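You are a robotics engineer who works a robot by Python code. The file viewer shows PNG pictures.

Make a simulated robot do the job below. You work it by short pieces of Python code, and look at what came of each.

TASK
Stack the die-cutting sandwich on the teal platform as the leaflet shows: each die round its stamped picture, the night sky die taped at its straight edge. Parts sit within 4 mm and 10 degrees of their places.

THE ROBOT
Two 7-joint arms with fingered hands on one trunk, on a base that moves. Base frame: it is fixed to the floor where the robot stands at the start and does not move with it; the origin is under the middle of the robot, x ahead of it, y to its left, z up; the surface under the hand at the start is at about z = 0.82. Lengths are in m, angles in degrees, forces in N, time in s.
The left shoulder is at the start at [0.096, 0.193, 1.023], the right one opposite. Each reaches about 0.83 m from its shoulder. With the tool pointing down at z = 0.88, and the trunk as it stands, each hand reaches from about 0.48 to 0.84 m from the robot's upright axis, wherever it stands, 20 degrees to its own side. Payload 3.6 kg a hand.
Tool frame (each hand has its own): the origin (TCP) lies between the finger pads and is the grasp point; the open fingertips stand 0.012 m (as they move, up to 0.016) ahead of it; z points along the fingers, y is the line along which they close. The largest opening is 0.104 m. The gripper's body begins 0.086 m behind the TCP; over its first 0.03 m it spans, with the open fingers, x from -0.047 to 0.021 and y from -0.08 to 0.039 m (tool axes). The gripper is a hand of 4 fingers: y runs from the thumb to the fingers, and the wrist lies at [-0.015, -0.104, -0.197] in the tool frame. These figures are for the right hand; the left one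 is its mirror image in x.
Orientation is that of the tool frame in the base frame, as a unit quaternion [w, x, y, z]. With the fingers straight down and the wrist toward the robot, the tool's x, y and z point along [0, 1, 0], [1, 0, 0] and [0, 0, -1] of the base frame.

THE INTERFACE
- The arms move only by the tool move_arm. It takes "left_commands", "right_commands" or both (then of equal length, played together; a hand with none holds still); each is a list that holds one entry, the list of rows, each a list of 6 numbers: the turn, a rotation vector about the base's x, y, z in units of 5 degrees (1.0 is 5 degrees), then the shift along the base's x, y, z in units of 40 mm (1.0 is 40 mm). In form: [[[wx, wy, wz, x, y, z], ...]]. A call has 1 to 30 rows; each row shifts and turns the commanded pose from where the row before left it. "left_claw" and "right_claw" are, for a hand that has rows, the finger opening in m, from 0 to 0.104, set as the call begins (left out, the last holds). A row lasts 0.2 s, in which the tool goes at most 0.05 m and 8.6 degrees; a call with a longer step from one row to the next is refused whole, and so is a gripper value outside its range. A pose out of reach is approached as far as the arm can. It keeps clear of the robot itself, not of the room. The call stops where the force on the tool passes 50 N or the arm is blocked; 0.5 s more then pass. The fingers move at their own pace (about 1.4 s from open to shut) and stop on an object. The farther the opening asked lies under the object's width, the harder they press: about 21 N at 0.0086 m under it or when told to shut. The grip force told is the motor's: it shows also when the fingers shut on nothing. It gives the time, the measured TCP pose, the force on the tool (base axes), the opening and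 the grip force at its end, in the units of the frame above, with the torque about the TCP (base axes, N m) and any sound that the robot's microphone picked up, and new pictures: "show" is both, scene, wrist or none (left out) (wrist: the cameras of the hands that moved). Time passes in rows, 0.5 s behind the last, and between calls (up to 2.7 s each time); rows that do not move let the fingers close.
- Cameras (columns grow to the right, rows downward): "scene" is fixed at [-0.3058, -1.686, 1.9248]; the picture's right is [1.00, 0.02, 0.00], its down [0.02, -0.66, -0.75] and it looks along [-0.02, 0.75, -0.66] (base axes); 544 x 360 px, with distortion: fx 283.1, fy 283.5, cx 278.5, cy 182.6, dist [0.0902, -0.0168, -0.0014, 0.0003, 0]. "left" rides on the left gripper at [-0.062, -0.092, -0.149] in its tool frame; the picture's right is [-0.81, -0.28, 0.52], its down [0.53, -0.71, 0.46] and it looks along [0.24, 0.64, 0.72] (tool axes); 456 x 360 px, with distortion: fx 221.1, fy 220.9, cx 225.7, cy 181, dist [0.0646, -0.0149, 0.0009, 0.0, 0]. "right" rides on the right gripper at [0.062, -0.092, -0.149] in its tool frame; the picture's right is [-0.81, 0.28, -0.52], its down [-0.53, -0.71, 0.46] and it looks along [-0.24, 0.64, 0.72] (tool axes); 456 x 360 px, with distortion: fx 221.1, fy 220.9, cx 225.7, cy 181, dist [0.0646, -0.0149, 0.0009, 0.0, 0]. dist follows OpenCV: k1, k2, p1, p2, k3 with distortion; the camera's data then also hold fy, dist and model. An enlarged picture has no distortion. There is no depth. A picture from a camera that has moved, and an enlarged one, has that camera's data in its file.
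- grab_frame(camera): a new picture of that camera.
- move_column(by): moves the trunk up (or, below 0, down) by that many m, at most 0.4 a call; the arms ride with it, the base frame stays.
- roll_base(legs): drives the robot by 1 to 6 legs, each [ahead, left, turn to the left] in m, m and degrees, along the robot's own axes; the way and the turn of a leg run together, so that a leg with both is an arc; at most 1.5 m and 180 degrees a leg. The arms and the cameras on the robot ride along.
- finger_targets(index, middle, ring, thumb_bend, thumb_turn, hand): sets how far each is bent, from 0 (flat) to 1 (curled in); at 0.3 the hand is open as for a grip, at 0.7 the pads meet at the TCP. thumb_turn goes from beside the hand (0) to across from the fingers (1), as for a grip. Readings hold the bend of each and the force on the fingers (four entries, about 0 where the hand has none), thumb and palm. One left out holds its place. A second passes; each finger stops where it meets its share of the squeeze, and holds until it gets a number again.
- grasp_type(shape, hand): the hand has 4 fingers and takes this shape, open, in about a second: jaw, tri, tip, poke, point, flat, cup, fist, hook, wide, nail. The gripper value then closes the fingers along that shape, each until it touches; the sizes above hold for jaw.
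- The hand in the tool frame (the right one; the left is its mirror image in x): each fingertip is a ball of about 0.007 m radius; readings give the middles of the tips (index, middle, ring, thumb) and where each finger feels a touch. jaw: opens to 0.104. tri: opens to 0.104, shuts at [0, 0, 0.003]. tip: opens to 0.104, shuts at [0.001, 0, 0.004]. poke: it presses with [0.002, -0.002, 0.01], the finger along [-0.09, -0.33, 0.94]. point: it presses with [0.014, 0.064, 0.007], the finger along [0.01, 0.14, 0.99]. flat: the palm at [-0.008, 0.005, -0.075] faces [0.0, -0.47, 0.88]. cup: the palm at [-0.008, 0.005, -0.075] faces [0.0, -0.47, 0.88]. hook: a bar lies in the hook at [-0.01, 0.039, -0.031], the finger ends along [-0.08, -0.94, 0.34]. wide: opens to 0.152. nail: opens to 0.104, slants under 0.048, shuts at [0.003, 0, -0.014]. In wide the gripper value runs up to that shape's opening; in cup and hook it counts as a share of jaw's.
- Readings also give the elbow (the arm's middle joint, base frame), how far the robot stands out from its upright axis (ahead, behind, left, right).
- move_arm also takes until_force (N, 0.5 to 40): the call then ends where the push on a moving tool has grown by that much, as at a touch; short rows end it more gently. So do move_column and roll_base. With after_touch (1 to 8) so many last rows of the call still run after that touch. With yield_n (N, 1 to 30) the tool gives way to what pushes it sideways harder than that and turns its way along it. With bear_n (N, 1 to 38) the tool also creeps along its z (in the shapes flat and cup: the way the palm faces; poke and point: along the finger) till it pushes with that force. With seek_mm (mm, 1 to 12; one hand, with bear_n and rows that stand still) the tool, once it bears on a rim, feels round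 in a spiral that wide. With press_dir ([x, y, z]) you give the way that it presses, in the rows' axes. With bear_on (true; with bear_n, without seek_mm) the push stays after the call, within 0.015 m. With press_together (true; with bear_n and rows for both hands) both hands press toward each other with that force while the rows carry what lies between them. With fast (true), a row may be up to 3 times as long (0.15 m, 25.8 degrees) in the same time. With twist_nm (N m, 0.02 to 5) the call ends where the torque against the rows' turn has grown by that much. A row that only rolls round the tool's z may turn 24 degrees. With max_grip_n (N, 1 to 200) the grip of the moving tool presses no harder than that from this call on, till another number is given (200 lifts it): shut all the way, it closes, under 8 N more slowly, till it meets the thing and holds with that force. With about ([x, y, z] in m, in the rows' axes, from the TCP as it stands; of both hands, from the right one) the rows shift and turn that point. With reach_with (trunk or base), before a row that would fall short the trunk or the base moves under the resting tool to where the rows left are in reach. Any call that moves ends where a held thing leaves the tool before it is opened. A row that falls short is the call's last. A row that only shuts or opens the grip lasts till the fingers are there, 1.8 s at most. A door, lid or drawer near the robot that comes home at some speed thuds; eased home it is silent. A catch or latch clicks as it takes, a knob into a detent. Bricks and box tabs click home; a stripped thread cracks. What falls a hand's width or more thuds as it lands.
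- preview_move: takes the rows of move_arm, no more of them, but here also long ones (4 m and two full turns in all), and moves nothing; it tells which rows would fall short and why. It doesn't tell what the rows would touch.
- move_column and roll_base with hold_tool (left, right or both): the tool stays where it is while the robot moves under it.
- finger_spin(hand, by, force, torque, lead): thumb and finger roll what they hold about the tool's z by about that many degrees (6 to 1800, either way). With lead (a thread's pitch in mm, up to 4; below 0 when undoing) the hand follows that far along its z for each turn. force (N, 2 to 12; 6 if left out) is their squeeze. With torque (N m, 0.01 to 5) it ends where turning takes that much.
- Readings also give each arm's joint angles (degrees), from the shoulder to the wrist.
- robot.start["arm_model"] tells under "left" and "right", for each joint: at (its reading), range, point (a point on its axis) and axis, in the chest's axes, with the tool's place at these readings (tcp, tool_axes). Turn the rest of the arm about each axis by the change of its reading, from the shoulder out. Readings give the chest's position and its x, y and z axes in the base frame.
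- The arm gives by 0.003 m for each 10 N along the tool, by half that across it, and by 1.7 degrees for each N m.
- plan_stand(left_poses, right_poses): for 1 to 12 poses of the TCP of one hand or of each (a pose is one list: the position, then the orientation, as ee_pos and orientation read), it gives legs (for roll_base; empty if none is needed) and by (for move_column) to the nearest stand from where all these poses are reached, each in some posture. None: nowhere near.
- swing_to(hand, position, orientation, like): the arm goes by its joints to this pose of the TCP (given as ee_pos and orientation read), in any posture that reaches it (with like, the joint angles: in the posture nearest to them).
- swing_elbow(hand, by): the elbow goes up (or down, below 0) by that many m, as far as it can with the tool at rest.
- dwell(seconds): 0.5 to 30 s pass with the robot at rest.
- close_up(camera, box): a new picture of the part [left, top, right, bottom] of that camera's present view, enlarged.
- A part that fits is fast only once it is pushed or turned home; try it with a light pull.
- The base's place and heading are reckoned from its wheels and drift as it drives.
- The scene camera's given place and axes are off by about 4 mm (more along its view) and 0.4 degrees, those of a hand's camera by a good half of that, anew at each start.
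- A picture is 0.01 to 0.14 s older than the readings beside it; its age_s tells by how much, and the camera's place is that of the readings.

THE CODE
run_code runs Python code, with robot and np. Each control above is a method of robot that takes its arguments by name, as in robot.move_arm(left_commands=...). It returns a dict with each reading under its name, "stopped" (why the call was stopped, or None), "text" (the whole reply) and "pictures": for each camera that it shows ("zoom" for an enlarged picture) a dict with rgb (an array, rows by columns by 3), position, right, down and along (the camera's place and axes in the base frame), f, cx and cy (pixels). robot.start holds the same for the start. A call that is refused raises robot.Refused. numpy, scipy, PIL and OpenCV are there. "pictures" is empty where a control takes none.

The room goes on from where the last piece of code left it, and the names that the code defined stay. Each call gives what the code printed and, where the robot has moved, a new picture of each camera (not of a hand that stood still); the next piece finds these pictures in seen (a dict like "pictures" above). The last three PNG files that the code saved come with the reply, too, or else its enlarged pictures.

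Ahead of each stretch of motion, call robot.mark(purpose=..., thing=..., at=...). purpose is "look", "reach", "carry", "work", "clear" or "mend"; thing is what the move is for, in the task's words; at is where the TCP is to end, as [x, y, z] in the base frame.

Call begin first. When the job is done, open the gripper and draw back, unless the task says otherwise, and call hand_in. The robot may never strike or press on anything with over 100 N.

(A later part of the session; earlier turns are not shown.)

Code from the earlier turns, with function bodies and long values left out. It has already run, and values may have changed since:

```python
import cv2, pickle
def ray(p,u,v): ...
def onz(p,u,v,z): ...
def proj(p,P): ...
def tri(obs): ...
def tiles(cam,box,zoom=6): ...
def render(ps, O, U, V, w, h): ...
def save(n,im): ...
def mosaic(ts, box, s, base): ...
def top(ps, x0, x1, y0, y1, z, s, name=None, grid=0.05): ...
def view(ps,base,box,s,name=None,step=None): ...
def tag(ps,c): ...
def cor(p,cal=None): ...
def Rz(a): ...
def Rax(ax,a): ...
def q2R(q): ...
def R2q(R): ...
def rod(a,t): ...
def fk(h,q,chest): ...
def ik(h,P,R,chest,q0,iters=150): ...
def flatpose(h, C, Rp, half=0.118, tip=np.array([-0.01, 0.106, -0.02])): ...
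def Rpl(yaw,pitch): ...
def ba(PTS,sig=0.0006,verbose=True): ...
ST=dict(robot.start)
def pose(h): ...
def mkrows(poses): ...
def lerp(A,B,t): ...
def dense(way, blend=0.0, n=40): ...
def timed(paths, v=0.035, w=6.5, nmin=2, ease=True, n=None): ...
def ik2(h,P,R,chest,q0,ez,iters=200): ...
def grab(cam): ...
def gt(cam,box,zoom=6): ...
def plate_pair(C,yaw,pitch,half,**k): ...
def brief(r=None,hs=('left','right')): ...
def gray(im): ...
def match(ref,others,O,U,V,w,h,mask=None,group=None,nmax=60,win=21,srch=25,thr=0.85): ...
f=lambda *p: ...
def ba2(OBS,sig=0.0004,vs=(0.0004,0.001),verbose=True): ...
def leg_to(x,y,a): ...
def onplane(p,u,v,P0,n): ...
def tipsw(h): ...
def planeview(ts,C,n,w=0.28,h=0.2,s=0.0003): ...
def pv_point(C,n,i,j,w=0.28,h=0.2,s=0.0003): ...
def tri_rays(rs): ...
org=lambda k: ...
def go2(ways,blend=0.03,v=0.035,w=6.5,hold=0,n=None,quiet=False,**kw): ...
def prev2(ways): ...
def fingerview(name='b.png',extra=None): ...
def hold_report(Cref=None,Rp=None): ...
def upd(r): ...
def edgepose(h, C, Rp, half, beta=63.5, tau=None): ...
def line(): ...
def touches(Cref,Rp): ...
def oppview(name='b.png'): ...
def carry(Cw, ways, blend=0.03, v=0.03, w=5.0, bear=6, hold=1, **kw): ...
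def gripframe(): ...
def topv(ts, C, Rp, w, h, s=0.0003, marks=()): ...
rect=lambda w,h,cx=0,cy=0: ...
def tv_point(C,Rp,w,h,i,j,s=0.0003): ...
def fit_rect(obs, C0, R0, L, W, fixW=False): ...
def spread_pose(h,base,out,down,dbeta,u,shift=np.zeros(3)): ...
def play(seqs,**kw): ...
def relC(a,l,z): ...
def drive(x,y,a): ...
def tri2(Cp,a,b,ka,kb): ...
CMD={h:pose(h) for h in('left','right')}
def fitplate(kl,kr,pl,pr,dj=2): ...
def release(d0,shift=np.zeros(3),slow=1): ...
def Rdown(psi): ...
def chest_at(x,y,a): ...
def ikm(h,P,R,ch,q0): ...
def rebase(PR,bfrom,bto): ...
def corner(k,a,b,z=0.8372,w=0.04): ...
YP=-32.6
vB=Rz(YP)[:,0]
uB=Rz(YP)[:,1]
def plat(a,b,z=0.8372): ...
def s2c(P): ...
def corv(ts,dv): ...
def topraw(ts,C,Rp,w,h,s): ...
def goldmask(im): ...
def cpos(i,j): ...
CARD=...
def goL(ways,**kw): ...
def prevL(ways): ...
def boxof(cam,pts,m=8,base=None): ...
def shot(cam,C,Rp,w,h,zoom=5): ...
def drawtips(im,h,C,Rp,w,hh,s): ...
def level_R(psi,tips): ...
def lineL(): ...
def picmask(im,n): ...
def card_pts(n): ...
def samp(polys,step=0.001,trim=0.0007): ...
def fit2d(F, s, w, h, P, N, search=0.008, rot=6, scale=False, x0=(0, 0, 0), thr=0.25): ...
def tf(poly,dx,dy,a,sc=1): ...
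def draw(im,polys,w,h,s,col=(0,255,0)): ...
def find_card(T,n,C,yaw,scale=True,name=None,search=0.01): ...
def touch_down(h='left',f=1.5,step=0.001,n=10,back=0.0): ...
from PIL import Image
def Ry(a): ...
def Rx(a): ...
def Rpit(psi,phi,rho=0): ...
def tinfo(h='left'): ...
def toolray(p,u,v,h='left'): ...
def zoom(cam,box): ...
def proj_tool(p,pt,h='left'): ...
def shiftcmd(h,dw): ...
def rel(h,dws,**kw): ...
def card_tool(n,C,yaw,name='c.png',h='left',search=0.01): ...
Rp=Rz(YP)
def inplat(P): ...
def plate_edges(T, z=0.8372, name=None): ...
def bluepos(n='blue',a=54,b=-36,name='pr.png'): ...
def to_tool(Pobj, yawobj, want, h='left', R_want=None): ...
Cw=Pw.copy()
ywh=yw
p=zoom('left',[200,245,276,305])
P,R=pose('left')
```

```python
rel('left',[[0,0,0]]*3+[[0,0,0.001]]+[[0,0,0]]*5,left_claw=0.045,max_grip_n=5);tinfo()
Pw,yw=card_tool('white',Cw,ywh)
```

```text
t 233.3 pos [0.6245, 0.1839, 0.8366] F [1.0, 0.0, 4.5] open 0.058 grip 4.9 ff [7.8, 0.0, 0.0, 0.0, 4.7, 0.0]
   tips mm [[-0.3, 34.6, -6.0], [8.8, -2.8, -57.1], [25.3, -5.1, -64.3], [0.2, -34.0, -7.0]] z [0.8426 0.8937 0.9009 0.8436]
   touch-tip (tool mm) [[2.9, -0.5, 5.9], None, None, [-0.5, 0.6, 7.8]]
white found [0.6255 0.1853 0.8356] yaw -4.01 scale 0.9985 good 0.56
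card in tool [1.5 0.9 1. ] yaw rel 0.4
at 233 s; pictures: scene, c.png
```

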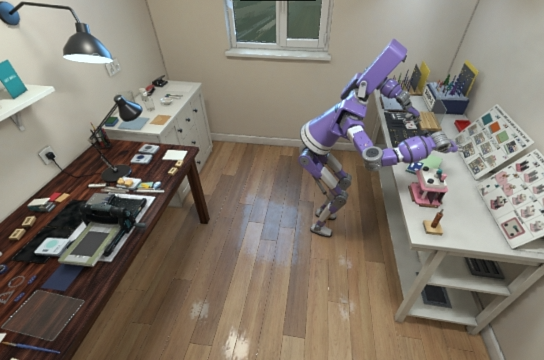

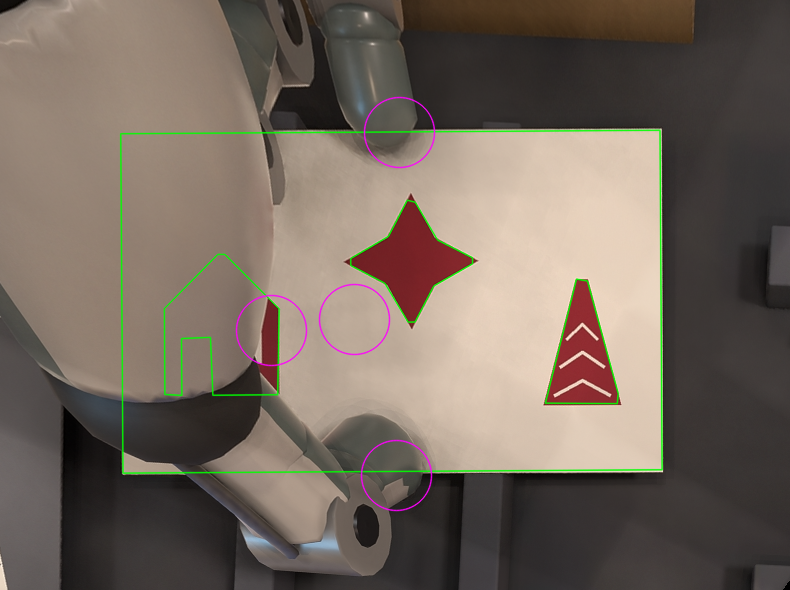

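```python
robot.mark(purpose='carry',thing='white card',at=list(map(float,plat(54,36,0.840))))
rel('left',[[0,0,0.004],[0,0,0.006],[0,0,0.006]]);tinfo()
ff=ST['left_finger forces']
assert ff[0]>3 and ff[4]>3
P,R=pose('left');CMD['left']=(P,R)
tb=plat(52.2,35.6,0.8455)
ways=[(P+[0,0,0.035],R),(tb+[0,0,0.04],Rpit(YP-0.5,0)),(tb,Rpit(YP-0.5,0))]
r=goL(ways,blend=0.035,v=0.038);tinfo()
P,R=pose('left')
Pw,yw=card_tool('white',P+R@[0.0015,0.0005,-0.0005],YP);print(inplat(Pw))
T2=shot('right',plat(54,36),Rp,0.14,0.10,zoom=6)
Pr,yr,im=find_card(T2,'white',Pw,YP,name='pr.png',scale=False);print(inplat(Pr))
TL=shot('left',plat(0,0),Rp,0.26,0.19,zoom=4);print(plate_edges(TL,name='pl.png'))
Pb,yb_,im=find_card(TL,'blue',plat(54,-36,0.8377),YP);print(inplat(Pb))
```

```text
t 234.2 pos [0.6235, 0.185, 0.8522] F [0.1, -1.1, -0.2] open 0.0583 grip 5.1 ff [6.3, 0.0, 0.0, 0.0, 5.5, 0.0]
   tips mm [[0.0, 32.7, -6.4], [8.8, -2.8, -57.1], [25.3, -5.1, -64.3], [0.7, -34.7, -6.0]] z [0.8587 0.9093 0.9165 0.8581]
   touch-tip (tool mm) [[3.0, 0.0, 6.9], None, None, [-3.5, -0.1, 7.2]]
left rows 18 err mm [-0.2  1.7  0.6] deg [ 0.04  0.41 -0.18]
t 238.2 pos [0.5659, -0.3412, 0.8461] F [0.1, -0.2, -1.2] open 0.0583 grip 4.6 ff [6.3, 0.1, 0.0, 0.0, 5.7, 0.1]
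   tips mm [[0.0, 32.7, -6.4], [8.8, -2.8, -57.1], [25.3, -5.1, -64.3], [0.7, -34.7, -6.0]] z [0.8523 0.9032 0.9103 0.8523]
   touch-tip (tool mm) [[2.8, 0.7, 6.2], None, None, [-3.3, 0.2, 7.1]]
white found [ 0.5669 -0.3406  0.8452] yaw -32.91 scale 0.9904 good 0.56
card in tool [1.1 0.5 0.9] yaw rel 0.4
[49.8 35.   8. ]
white found [ 0.5669 -0.3412  0.8452] yaw -32.98 scale 1.0000 good 0.70
[50.4 35.3  8. ]
{'right': (111.6, 31, 0.28)}
blue found [ 0.5034 -0.3044  0.8387] yaw -32.60 scale 1.0066 good 0.69
[ 53.5 -38.    1.5]
at 238 s; pictures: scene, left, c.png, pr.png, pl.png
```

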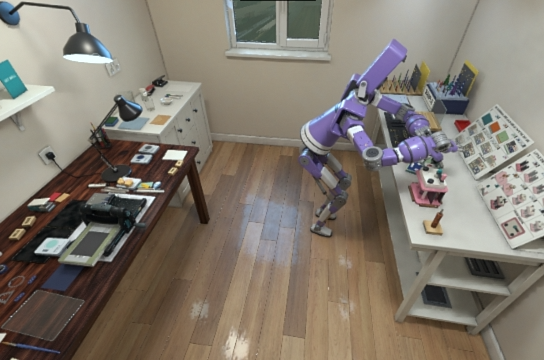

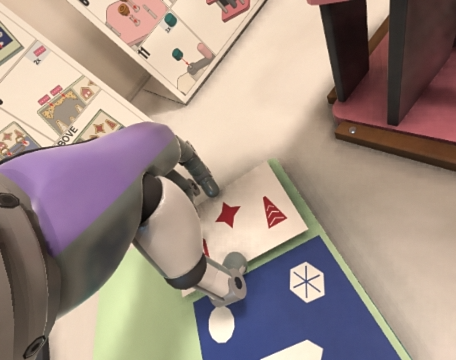

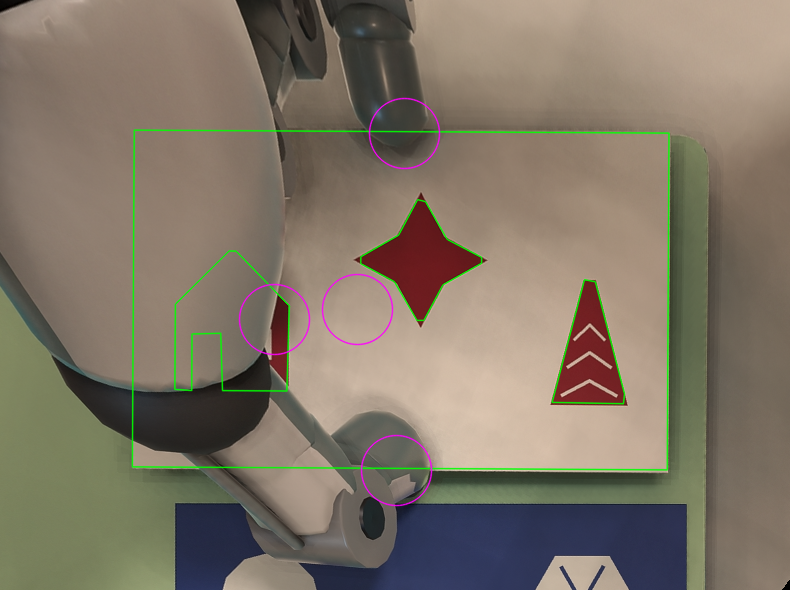

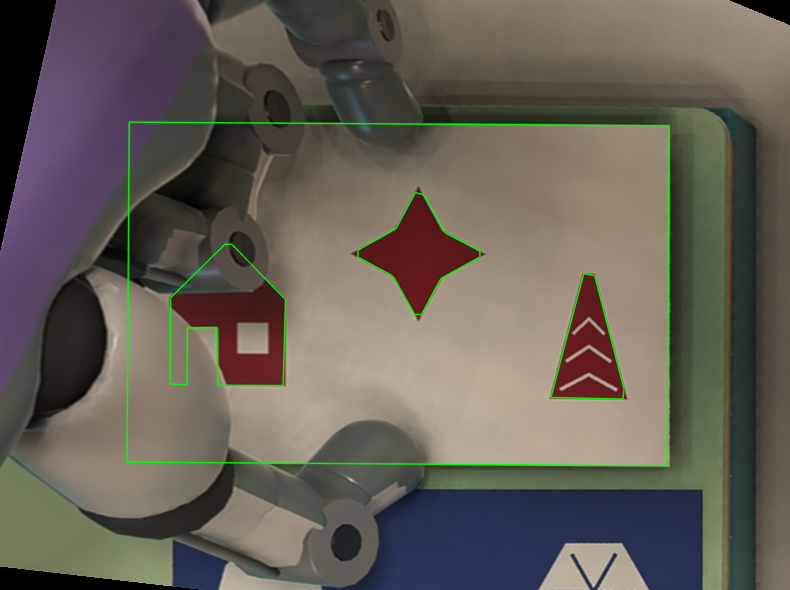

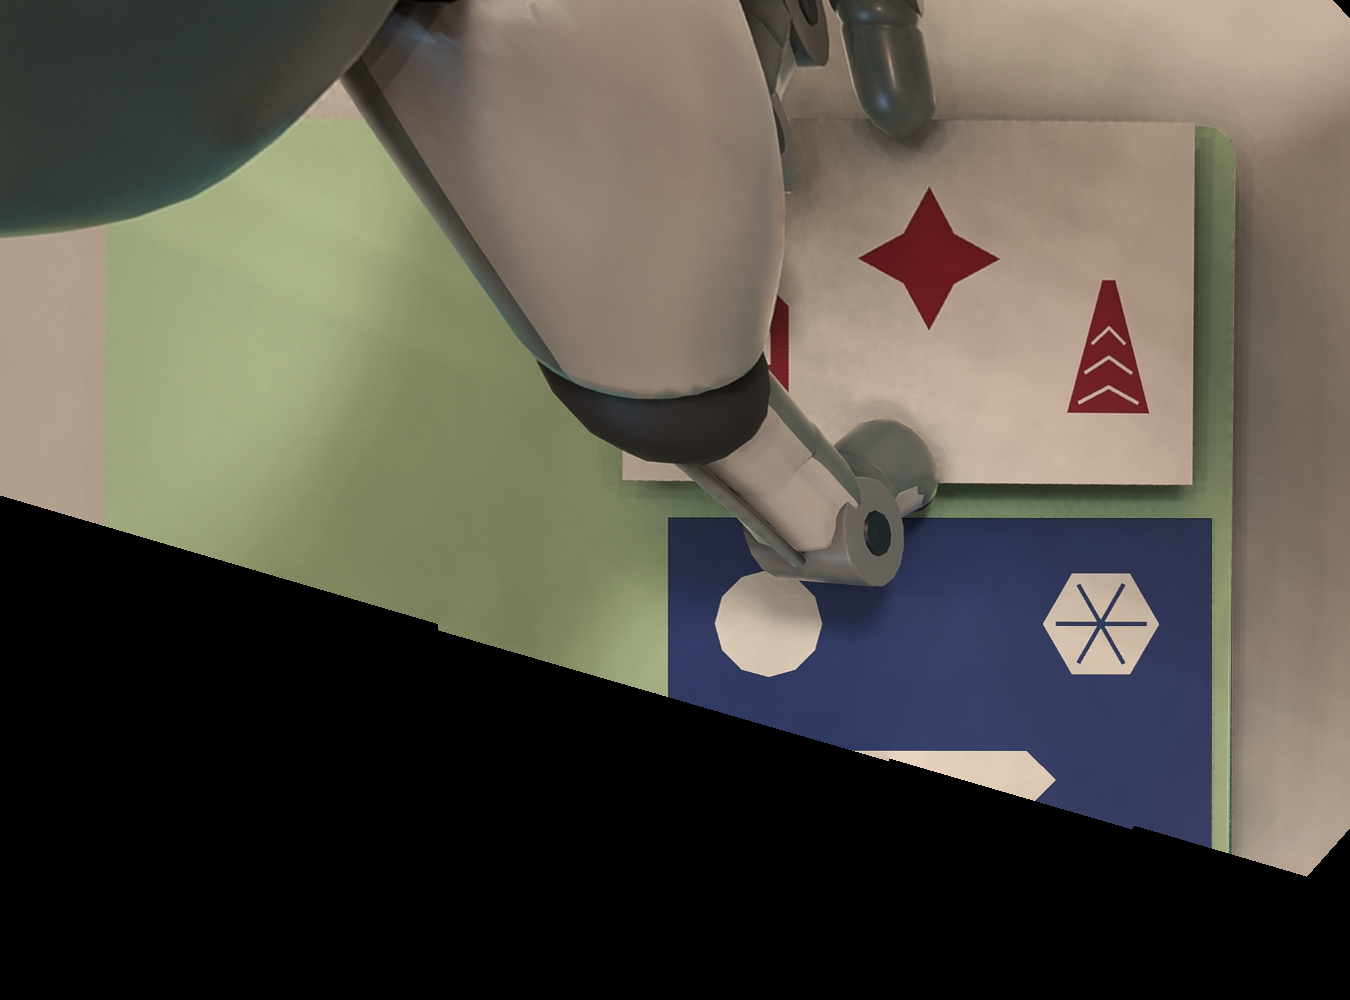

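```python
rel('left',[-uB*0.0026+[0,0,-0.002],-uB*0.001+[0,0,-0.0028]]);tinfo()
P,R=pose('left')
T2=shot('right',plat(54,36),Rp,0.14,0.10,zoom=6)
Pr,yr,im=find_card(T2,'white',P+R@[0.0011,0.0005,0.0002],YP,name='pr.png',scale=False);e=inplat(Pr);print(e)
if abs(e[0]-53.7)<1.5 and abs(e[1]-35.2)<1.5:
    robot.mark(purpose='clear',thing='white card',at=list(map(float,plat(54,36,0.86))))
    rel('left',[[0,0,0.0005]],left_claw=0.0618);tinfo()
    Pw,yw=card_tool('white',plat(54,36,0.8377),YP);print(inplat(Pw))
    bluepos('white',54,36)
```

```text
t 238.9 pos [0.5654, -0.3445, 0.8414] F [0.3, -0.4, -0.2] open 0.0583 grip 4.6 ff [6.2, 0.1, 0.0, 0.0, 5.6, 0.0]
   tips mm [[0.0, 32.7, -6.4], [8.8, -2.8, -57.1], [25.3, -5.1, -64.3], [0.7, -34.7, -6.0]] z [0.8476 0.8985 0.9056 0.8476]
   touch-tip (tool mm) [[3.1, 0.0, 6.1], None, None, [-3.8, -0.2, 7.1]]
white found [ 0.5654 -0.3443  0.8412] yaw -32.91 scale 1.0000 good 0.67
[53.8 35.7  4. ]
t 239.6 pos [0.5646, -0.3461, 0.8429] F [-0.4, 0.9, 1.3] open 0.0606 grip 0.1 ff [1.2, 0.1, 0.0, 0.0, 0.0, 0.0]
   tips mm [[-0.5, 37.6, -3.6], [9.4, -2.9, -48.9], [25.1, -7.3, -55.9], [0.5, -38.1, -4.6]] z [0.8463 0.8918 0.8987 0.8477]
   touch-tip (tool mm) [[-2.7, -1.2, 9.1], None, None, None]
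white found [ 0.5656 -0.3454  0.8376] yaw -31.32 scale 0.9992 good 0.61
card in tool [1.2 0.4 5.3] yaw rel 2.0
[54.6 36.4  0.4]
white found [ 0.5654 -0.3455  0.8377] yaw -31.63 scale 1.0000 good 0.75
[54.8 36.4  0.5]
at 240 s; pictures: scene, left, c.png, pr.png
```

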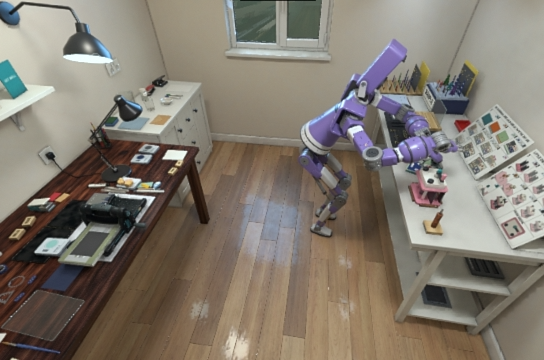

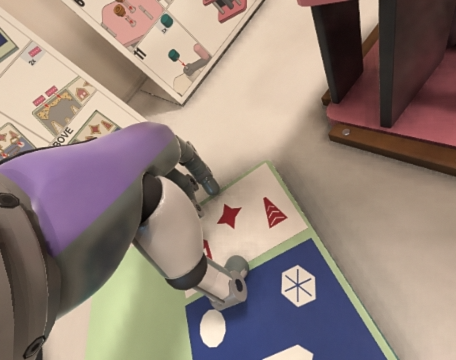

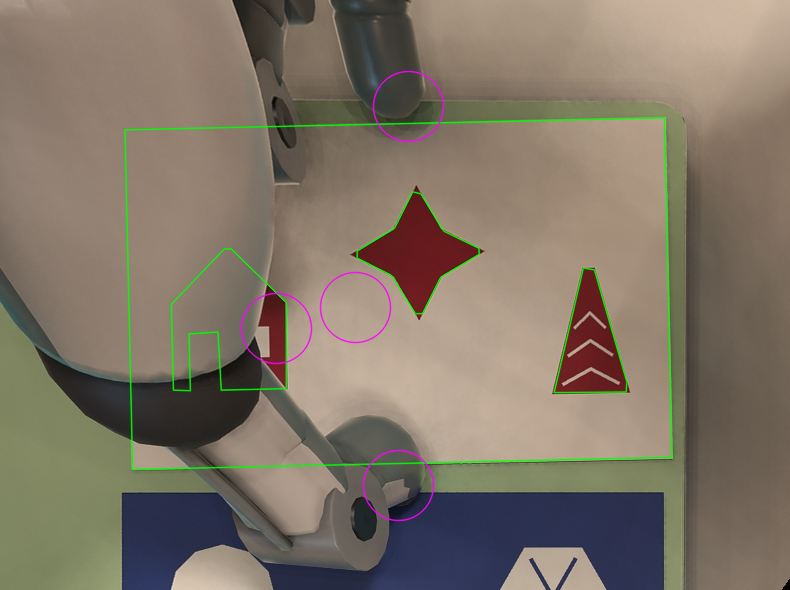

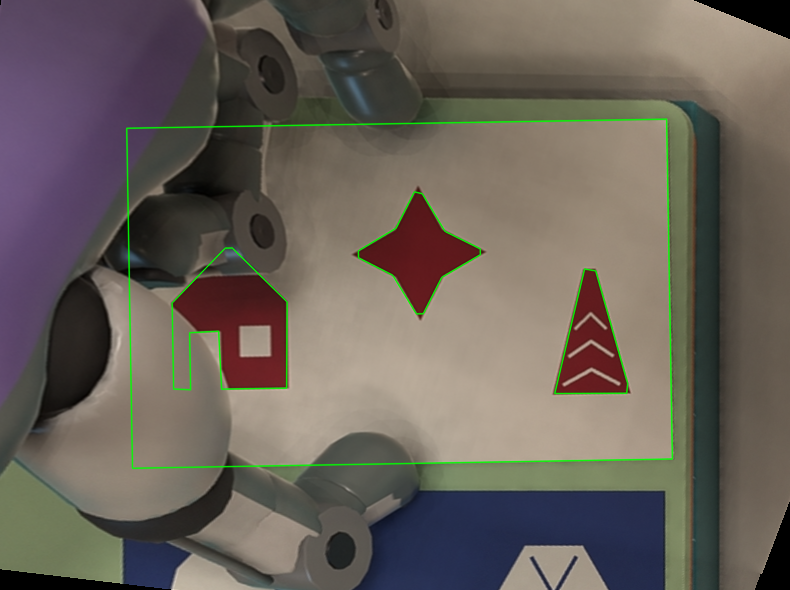

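```python
CMD['left']=pose('left');P,R=CMD['left']
Cg=CARD['grey']['C'].copy();yg=float(CARD['grey']['yaw']);psi=yg-90
ways=[(P+[0,0,0.05],R),(Cg+[0,0,0.06],Rpit(psi,0)),(Cg+[0,0,0.034],Rpit(psi,0))]
rr=prevL(ways)
if 'every row is in reach' in rr['text']:
    robot.mark(purpose='clear',thing='white card',at=list(map(float,P+[0,0,0.012])))
    rel('left',[vB*0.0008+[0,0,0.004],[0,0,0.008]])
    robot.mark(purpose='reach',thing='grey card',at=list(map(float,Cg)))
    r=goL(ways,blend=0.03,v=0.042)
    r=upd(robot.grasp_type(shape='tri',hand='left'));tinfo();print(ST['left_bend'],ST['left_joint angles'])
    Pw,yw=card_tool('grey',Cg,yg)
    TR=shot('right',plat(0,0),Rp,0.26,0.19,zoom=6);print(plate_edges(TR,name='pl.png'));bluepos(name=None);bluepos('white',54,36,name=None)
```

```text
every row is in reach
left rows 19 err mm [ 0.1  2.2 -2.1] deg [-0.12 -0.11 -0.05]
t 245.6 pos [0.591, 0.3049, 0.868] F [0.3, -0.3, -1.0] open 0.0968 grip 0.1 ff [0.0, 0.0, 0.0, 0.0, 0.0, 0.1]
   tips mm [[-7.5, 58.2, 3.2], [8.8, 51.6, 5.6], [25.5, -7.8, -55.7], [-0.6, -57.4, 1.6]] z [0.8648 0.8624 0.9238 0.8664]
   touch-tip (tool mm) [None, None, None, None]
[0.3, 0.35, 0.95, 0.33, 0.97] [85.1, 86.5, -61.5, 70.1, 127.7, -85.8, -98.2]
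grey found [0.5936 0.3032 0.8373] yaw -4.50 scale 1.0075 good 0.70
card in tool [ 2.7  1.5 30.7] yaw rel 90.2
{'left': (-113.6, 45, 0.5), 'near': (-77.0, 100, -0.52), 'far': (76.2, 88, -0.45)}
blue found [ 0.5039 -0.3049  0.8377] yaw -32.64 scale 1.0000 good 0.89
[ 53.7 -37.3   0.5]
white found [ 0.5655 -0.3457  0.8377] yaw -31.40 scale 1.0000 good 0.96
[54.8 36.6  0.5]
at 246 s; pictures: scene, left, c.png, pl.png
```

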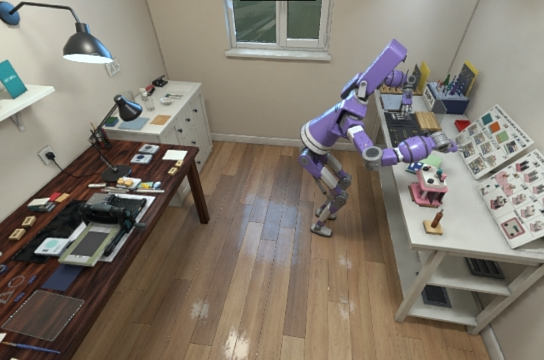

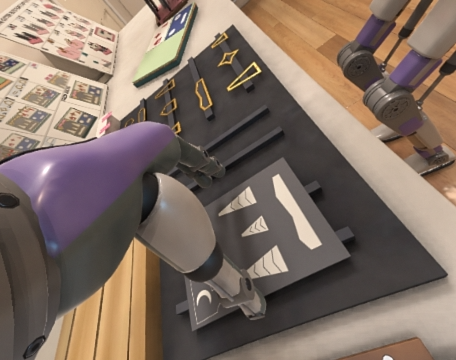

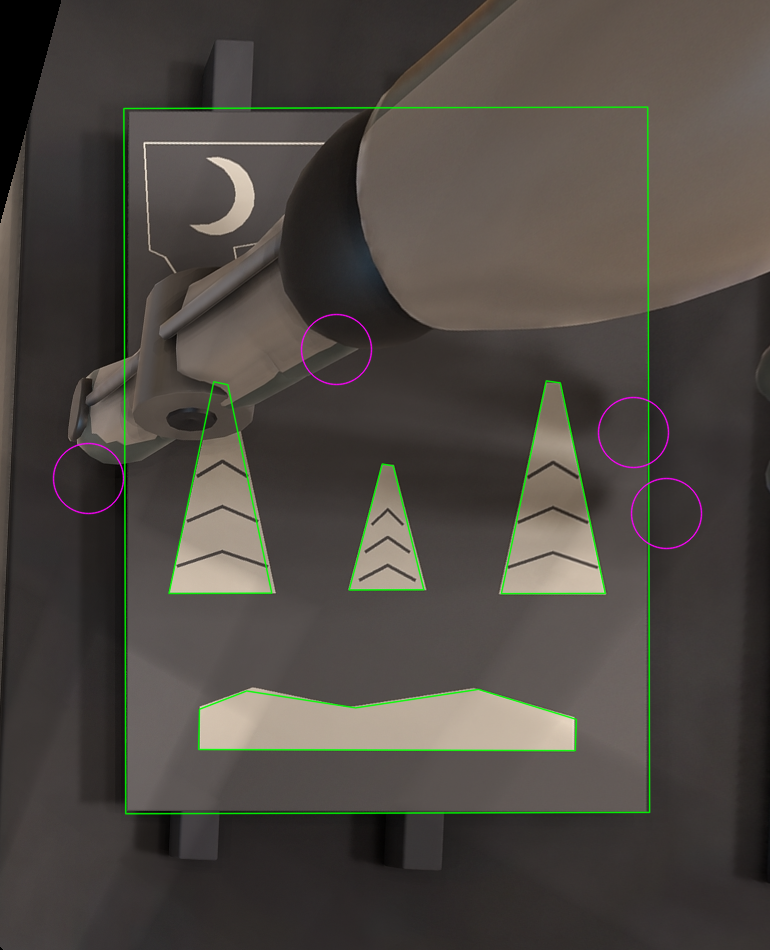

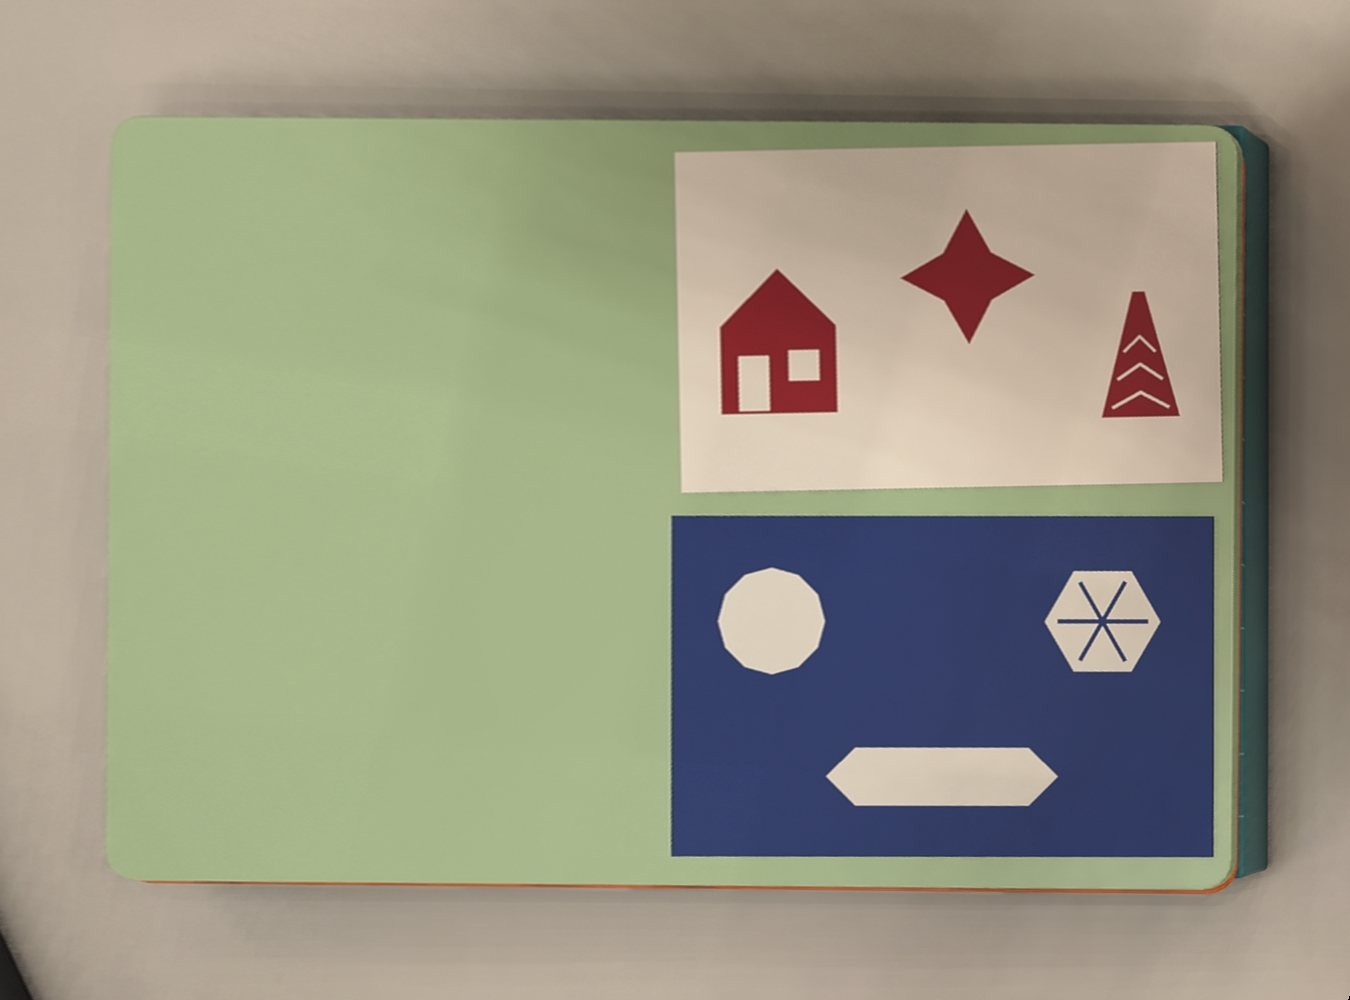

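```python
Cg=Pw.copy();yg=yw;psi=yg-90
tb=plat(-56,0,0.85)
rr=prevL([(Cg+[0,0,0.006],Rpit(psi,0)),(Cg+[0,0,0.05],Rpit(psi,0)),(tb+[0,0,0.035],Rpit(YP-90,0)),(tb,Rpit(YP-90,0))])
print([ (j['range']) for j in robot.start['arm_model']['left']['joints']] if 'joints' in robot.start['arm_model']['left'] else robot.start['arm_model']['left'].keys())
r=upd(robot.finger_targets(index=0.27,middle=0.275,thumb_bend=0.295,hand='left'));tinfo();print(ST['left_bend'])
```

```text
every row is in reach
dict_keys(['at', 'range', 'point', 'axis', 'slides', 'tcp', 'tool_axes'])
t 247.0 pos [0.591, 0.3049, 0.8679] F [0.1, -0.5, -0.8] open 0.0979 grip 0.0 ff [0.0, 0.1, 0.0, 0.0, 0.0, 0.1]
   tips mm [[-6.0, 51.9, 5.3], [11.3, 62.7, 3.1], [25.5, -7.8, -55.7], [0.1, -59.8, 0.8]] z [0.8626 0.8648 0.9237 0.8671]
   touch-tip (tool mm) [None, None, None, None]
[0.34, 0.28, 0.95, 0.25, 0.97]
at 247 s; pictures: scene
```

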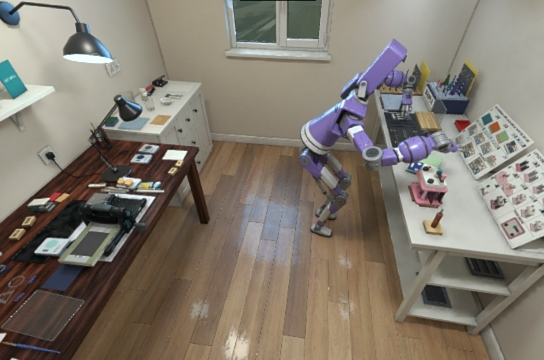

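```python
r=upd(robot.dwell(seconds=0.6));tinfo();print(ST['left_bend'])
print(robot.start['arm_model']['left']['range'])
tp=np.array(ST['left_fingertips'])
p=zoom('left',[160,130,260,209]);im=np.array(Image.fromarray(p['rgb']).resize((912,720),Image.LANCZOS))
for t in tp[:2]:
    c,sc=proj_tool(p,t);cv2.circle(im,(int(c[0]*2),int(c[1]*2)),int(0.0064*sc*2),(255,0,255),1,cv2.LINE_AA)
Image.fromarray(im).save('z.png')
p2=zoom('left',[200,260,290,331]);im=np.array(Image.fromarray(p2['rgb']).resize((912,720),Image.LANCZOS))
c,sc=proj_tool(p2,tp[3]);cv2.circle(im,(int(c[0]*2),int(c[1]*2)),int(0.0076*sc*2),(255,0,255),1,cv2.LINE_AA);Image.fromarray(im).save('z2.png')
```

```text
t 247.6 pos [0.591, 0.3049, 0.868] F [-0.3, 0.4, -0.2] open 0.0968 grip 0.0 ff [0.1, 0.0, 0.0, 0.0, 0.0, 0.0]
   tips mm [[-5.6, 50.2, 5.2], [11.6, 63.9, 3.5], [25.5, -7.8, -55.7], [0.1, -59.8, 0.8]] z [0.8628 0.8645 0.9238 0.8672]
   touch-tip (tool mm) [None, None, None, None]
[0.34, 0.27, 0.95, 0.29, 0.97]
[[-66.0, 170.0], [-23.0, 147.0], [-147.0, 147.0], [2.0, 144.0], [-164.0, 164.0], [-115.0, 115.0], [-172.0, 172.0]]
at 248 s; pictures: scene, z.png, z2.png
```

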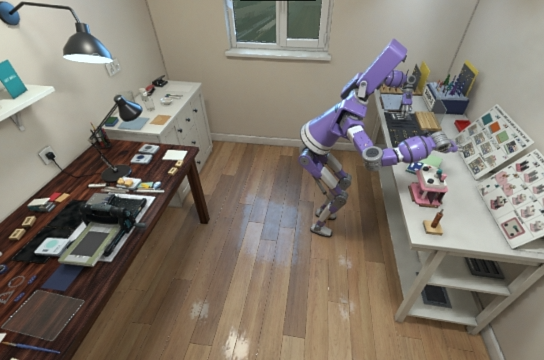

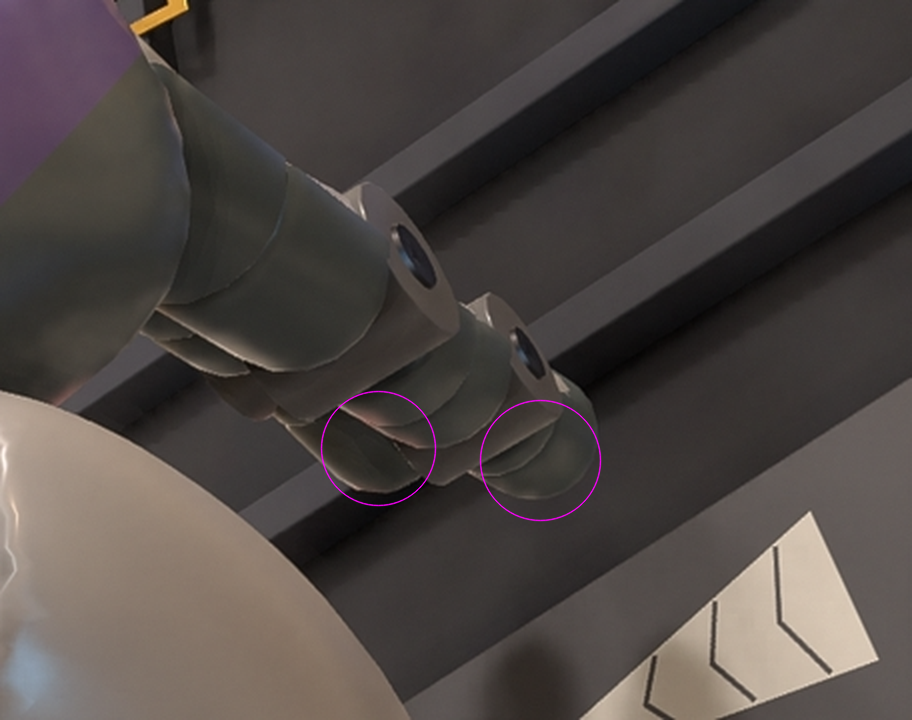

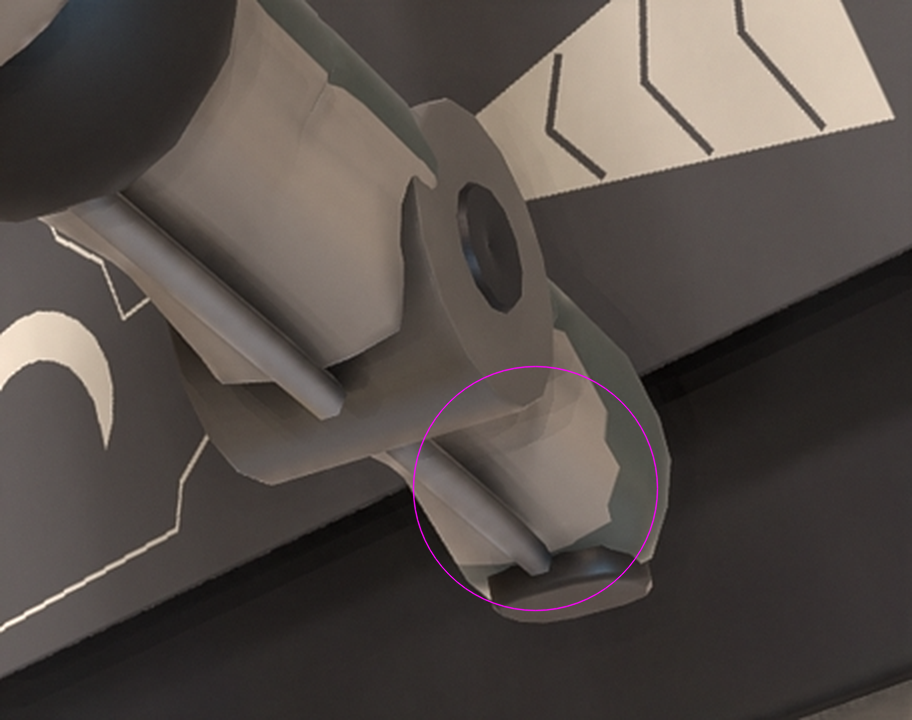

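```python
r=upd(robot.finger_targets(index=0.265,hand='left'));tinfo();print(ST['left_bend']);print([l for l in r['text'].split('\n') if not l.startswith(('left_','right_','chest','trunk','robot x','stands'))])
```

```text
t 248.9 pos [0.591, 0.3049, 0.868] F [-0.4, -0.6, 1.0] open 0.0964 grip 0.0 ff [0.0, 0.1, 0.0, 0.0, 0.0, 0.0]
   tips mm [[-5.6, 50.2, 5.2], [11.6, 63.9, 3.5], [25.5, -7.8, -55.7], [0.1, -59.8, 0.8]] z [0.8628 0.8645 0.9238 0.8672]
   touch-tip (tool mm) [None, None, None, None]
[0.35, 0.27, 0.95, 0.29, 0.97]
['clock: 248.9']
at 249 s; pictures: scene
```

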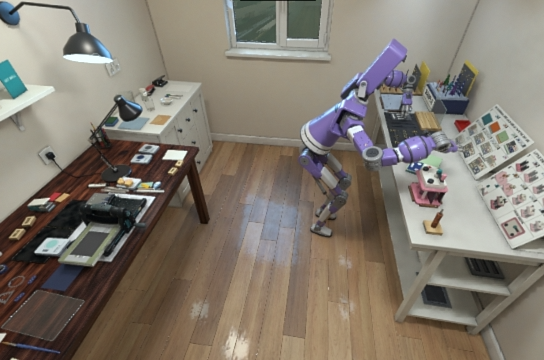

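```python
r=upd(robot.grasp_type(shape='jaw',hand='left'));tinfo();print(ST['left_bend'])
r=upd(robot.finger_targets(index=0.275,middle=0.275,ring=0.95,thumb_bend=0.285,hand='left'));tinfo();print(ST['left_bend'])
Pw,yw=card_tool('grey',Cg,yg)
```

```text
t 249.8 pos [0.591, 0.3049, 0.8679] F [-0.5, 0.2, 0.2] open 0.0989 grip 0.0 ff [0.0, 0.0, 0.0, 0.0, 0.1, 0.0]
   tips mm [[-6.4, 56.3, 4.2], [10.6, 58.9, 3.7], [28.0, 54.9, 1.0], [0.7, -58.9, 1.1]] z [0.8637 0.8642 0.867  0.8668]
   touch-tip (tool mm) [None, None, None, None]
[0.32, 0.3, 0.34, 0.15, 0.99]
t 251.1 pos [0.591, 0.3049, 0.868] F [-0.4, 0.4, -0.1] open 0.1075 grip 0.1 ff [0.0, 0.0, 0.0, 0.1, 0.0, 0.1]
   tips mm [[-5.6, 61.2, 1.6], [10.7, 64.0, 2.8], [31.7, 43.1, 2.9], [-0.1, -61.1, 1.2]] z [0.8664 0.8652 0.8652 0.8668]
   touch-tip (tool mm) [None, None, None, None]
[0.28, 0.27, 0.41, 0.29, 0.97]
grey found [0.5936 0.3031 0.8372] yaw -4.56 scale 0.9992 good 0.69
card in tool [ 2.7  1.5 30.8] yaw rel 90.1
at 251 s; pictures: scene, left, c.png
```

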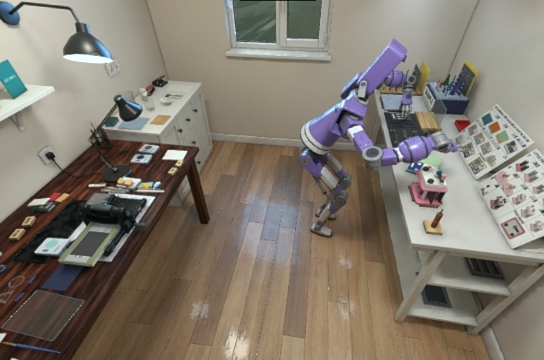

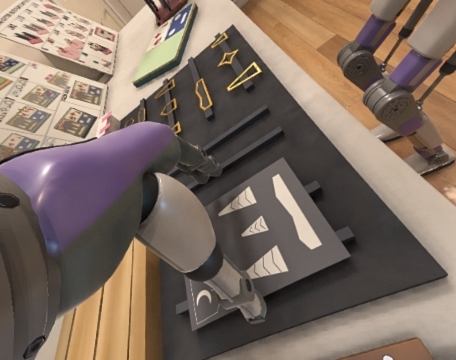

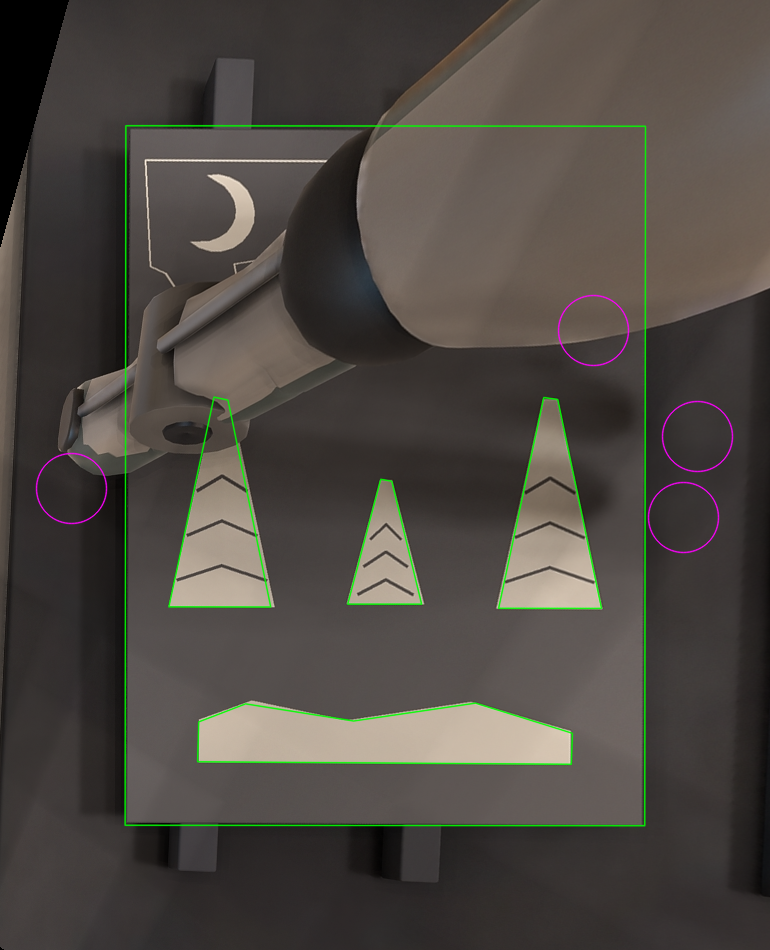

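```python
r=upd(robot.move_arm(left_commands=[[[0]*6]],max_grip_n=8));tinfo();print(ST['left_bend'])
r=upd(robot.finger_targets(ring=0.95,hand='left'));tinfo();print(ST['left_bend'])
```

```text
t 251.8 pos [0.591, 0.3049, 0.868] F [0.7, 0.1, 0.1] open 0.109 grip 0.0 ff [0.0, 0.1, 0.0, 0.1, 0.0, 0.1]
   tips mm [[-6.0, 62.0, 1.7], [10.7, 64.0, 2.8], [29.6, 31.4, 3.5], [-0.1, -61.1, 1.2]] z [0.8663 0.8652 0.8646 0.8668]
   touch-tip (tool mm) [None, None, None, None]
[0.27, 0.27, 0.51, 0.3, 0.97]
t 253.1 pos [0.591, 0.3049, 0.868] F [0.1, 0.8, 0.0] open 0.109 grip 0.0 ff [0.0, 0.0, 0.0, 0.1, 0.0, 0.0]
   tips mm [[-6.0, 62.0, 1.7], [10.7, 64.0, 2.8], [28.1, 11.1, -1.6], [-0.1, -61.1, 1.2]] z [0.8663 0.8652 0.8697 0.8668]
   touch-tip (tool mm) [None, None, None, None]
[0.27, 0.27, 0.69, 0.33, 0.97]
at 253 s; pictures: scene
```

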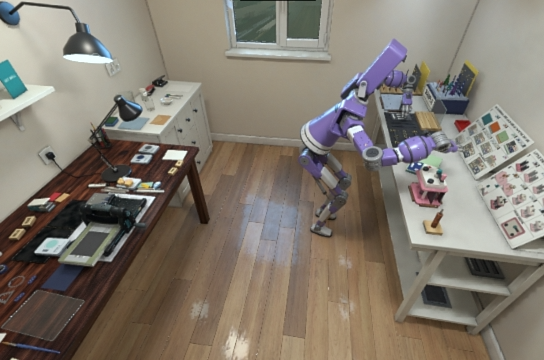

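```python
Cg=Pw.copy();yg=yw;psi=yg-90
Rg=Rpit(psi,-0.7,3)
tg=to_tool(Pw,yw,[0.001,0.0,0.0115],R_want=Rg)
robot.mark(purpose='reach',thing='grey card',at=[float(Cg[0]),float(Cg[1]),0.837])
r=goL([tg],n=6);tinfo();print(ST['left_bend'])
Pw,yw=card_tool('grey',Cg,yg)
```

```text
left rows 6 err mm [-1.3  0.1 -1.4] deg [ 0.12 -0.36  0.02]
t 254.8 pos [0.5908, 0.3016, 0.8492] F [0.6, -0.4, -0.8] open 0.109 grip 0.0 ff [0.0, 0.0, 0.1, 0.0, 0.0, 0.0]
   tips mm [[-6.0, 62.0, 1.7], [10.7, 64.0, 2.8], [25.2, -11.8, -17.0], [-0.1, -61.1, 1.2]] z [0.8478 0.8476 0.8675 0.8474]
   touch-tip (tool mm) [None, None, None, None]
[0.27, 0.27, 0.79, 0.29, 0.97]
grey found [0.5918 0.3035 0.8367] yaw -4.52 scale 0.9971 good 0.69
card in tool [ 0.2 -2.1 12.5] yaw rel 90.0
at 255 s; pictures: scene, left, c.png
```

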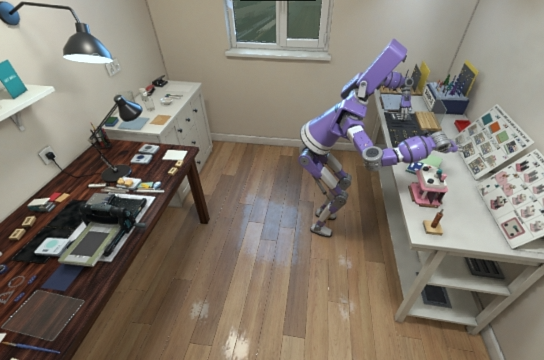

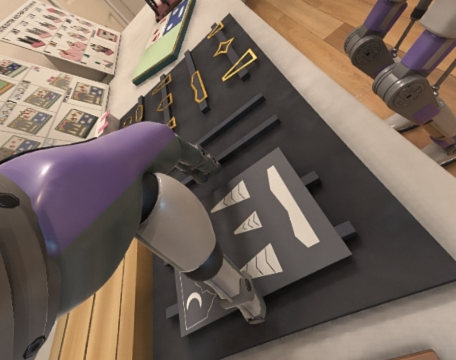

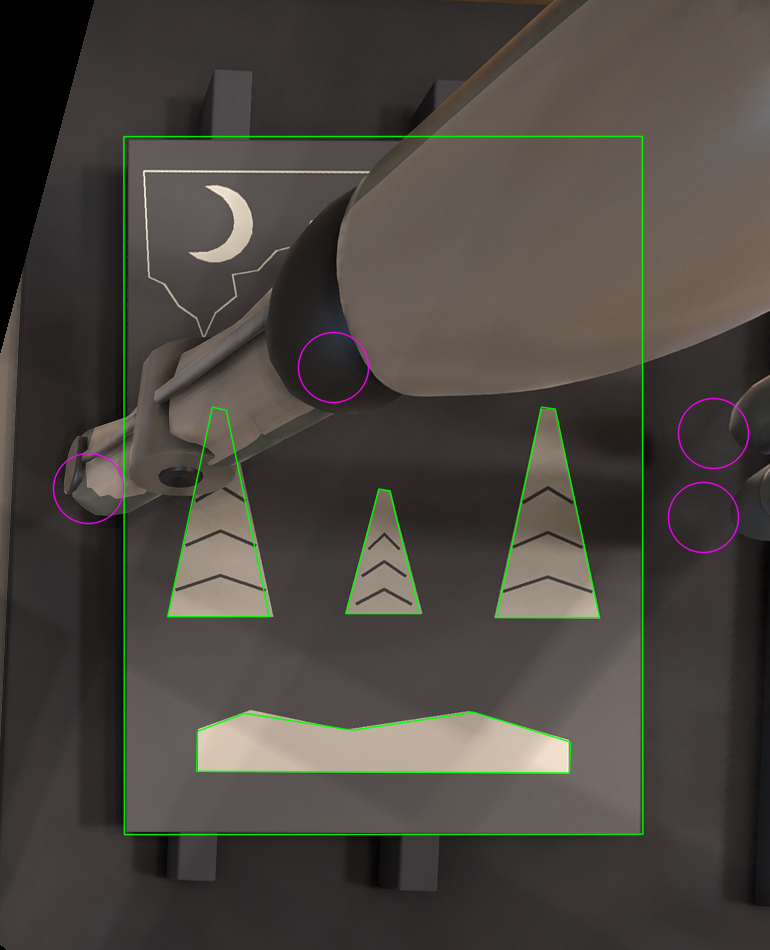

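```python
P,R=pose('left')
rel('left',[R@[-0.0005,-0.0025,0]+[0,0,-0.001],[0,0,-0.005],[0,0,-0.004],[0,0,-0.002],[0,0,-0.002],[0,0,-0.001]]);tinfo();print(ST['left_bend'])
Pw,yw=card_tool('grey',Cg,yg)
```

```text
t 256.5 pos [0.5911, 0.3047, 0.837] F [-0.3, 1.6, 6.9] open 0.1095 grip 3.1 ff [0.0, 5.4, 0.0, 0.0, 1.2, 0.0]
   tips mm [[-6.0, 62.0, 1.7], [10.7, 64.0, 2.8], [23.9, -22.1, -34.4], [0.0, -62.1, 1.7]] z [0.8362 0.8361 0.8723 0.8341]
   touch-tip (tool mm) [None, [-3.1, 2.6, 7.7], None, [0.0, 0.1, 6.3]]
[0.27, 0.27, 0.87, 0.28, 0.97]
grey found [0.5923 0.3026 0.8376] yaw -4.28 scale 1.0030 good 0.64
card in tool [ 1.4  2.  -0.5] yaw rel 90.2
at 256 s; pictures: scene, left, c.png
```

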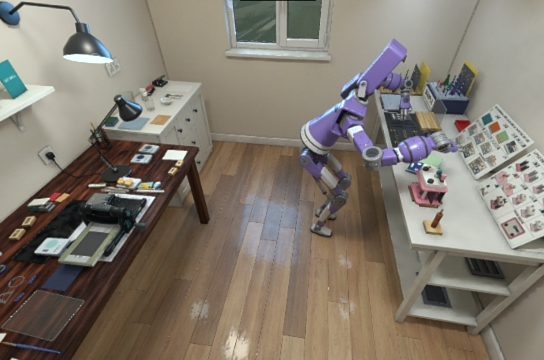

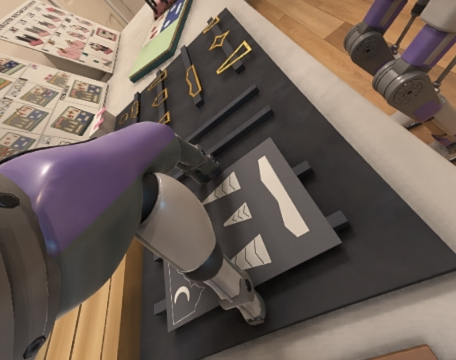

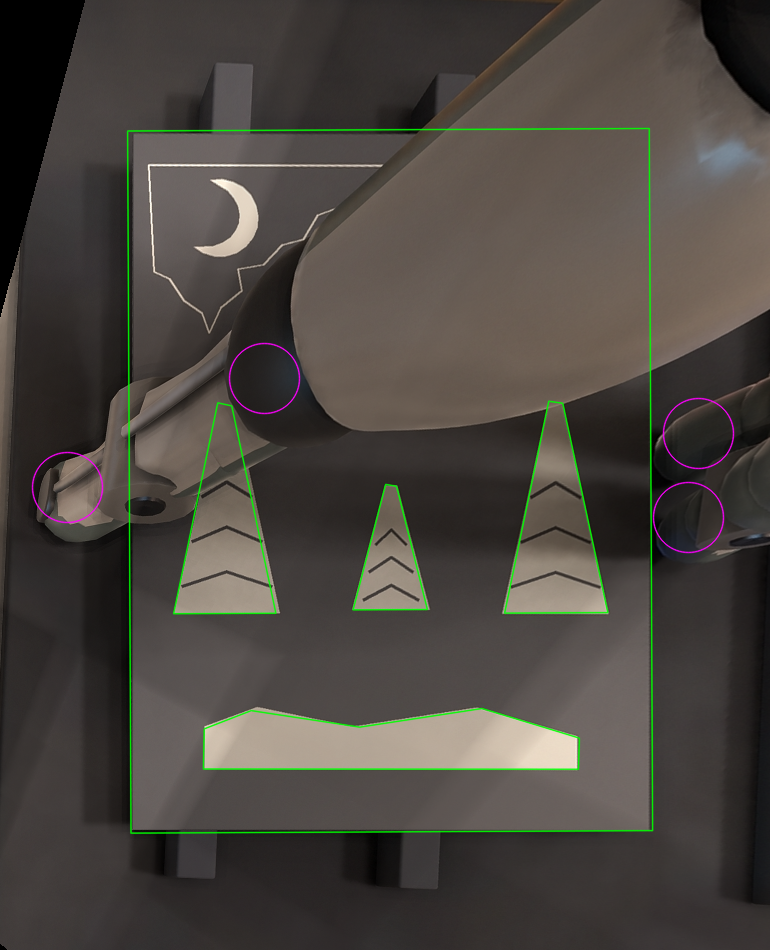

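```python
p=zoom('left',[160,130,260,209])
o,d=toolray(p,527/2,353/2)
for x in(-0.0125,-0.0135,-0.0145):
    q=(o+d*(x-o[0])/d[0]);v=np.array([-5.6,50.2,5.2])/1000-q;print('earlier index',np.round(q*1000,1),'len %.1f slant %.1f'%(np.hypot(v[1],v[2])*1000,np.degrees(np.arctan2(-v[1],v[2]))))
p=zoom('left',[170,130,246,190]);im=np.array(Image.fromarray(p['rgb']).resize((912,720),Image.LANCZOS));tp=np.array(ST['left_fingertips'])
for t in tp[:2]:
    c,sc=proj_tool(p,t);cv2.circle(im,(int(c[0]*2),int(c[1]*2)),int(0.0064*sc*2),(255,0,255),1,cv2.LINE_AA)
Image.fromarray(im).save('z.png')
p2=zoom('left',[200,265,290,336]);im=np.array(Image.fromarray(p2['rgb']).resize((912,720),Image.LANCZOS))
c,sc=proj_tool(p2,tp[3]);cv2.circle(im,(int(c[0]*2),int(c[1]*2)),int(0.007*sc*2),(255,0,255),1,cv2.LINE_AA);Image.fromarray(im).save('z2.png')
```

```text
earlier index [-12.5  57.6  -3. ] len 11.0 slant 42.0
earlier index [-13.5  54.8  -5.7] len 11.9 slant 23.0
earlier index [-14.5  52.1  -8.4] len 13.8 slant 7.8
at 256 s; pictures: z.png, z2.png
```

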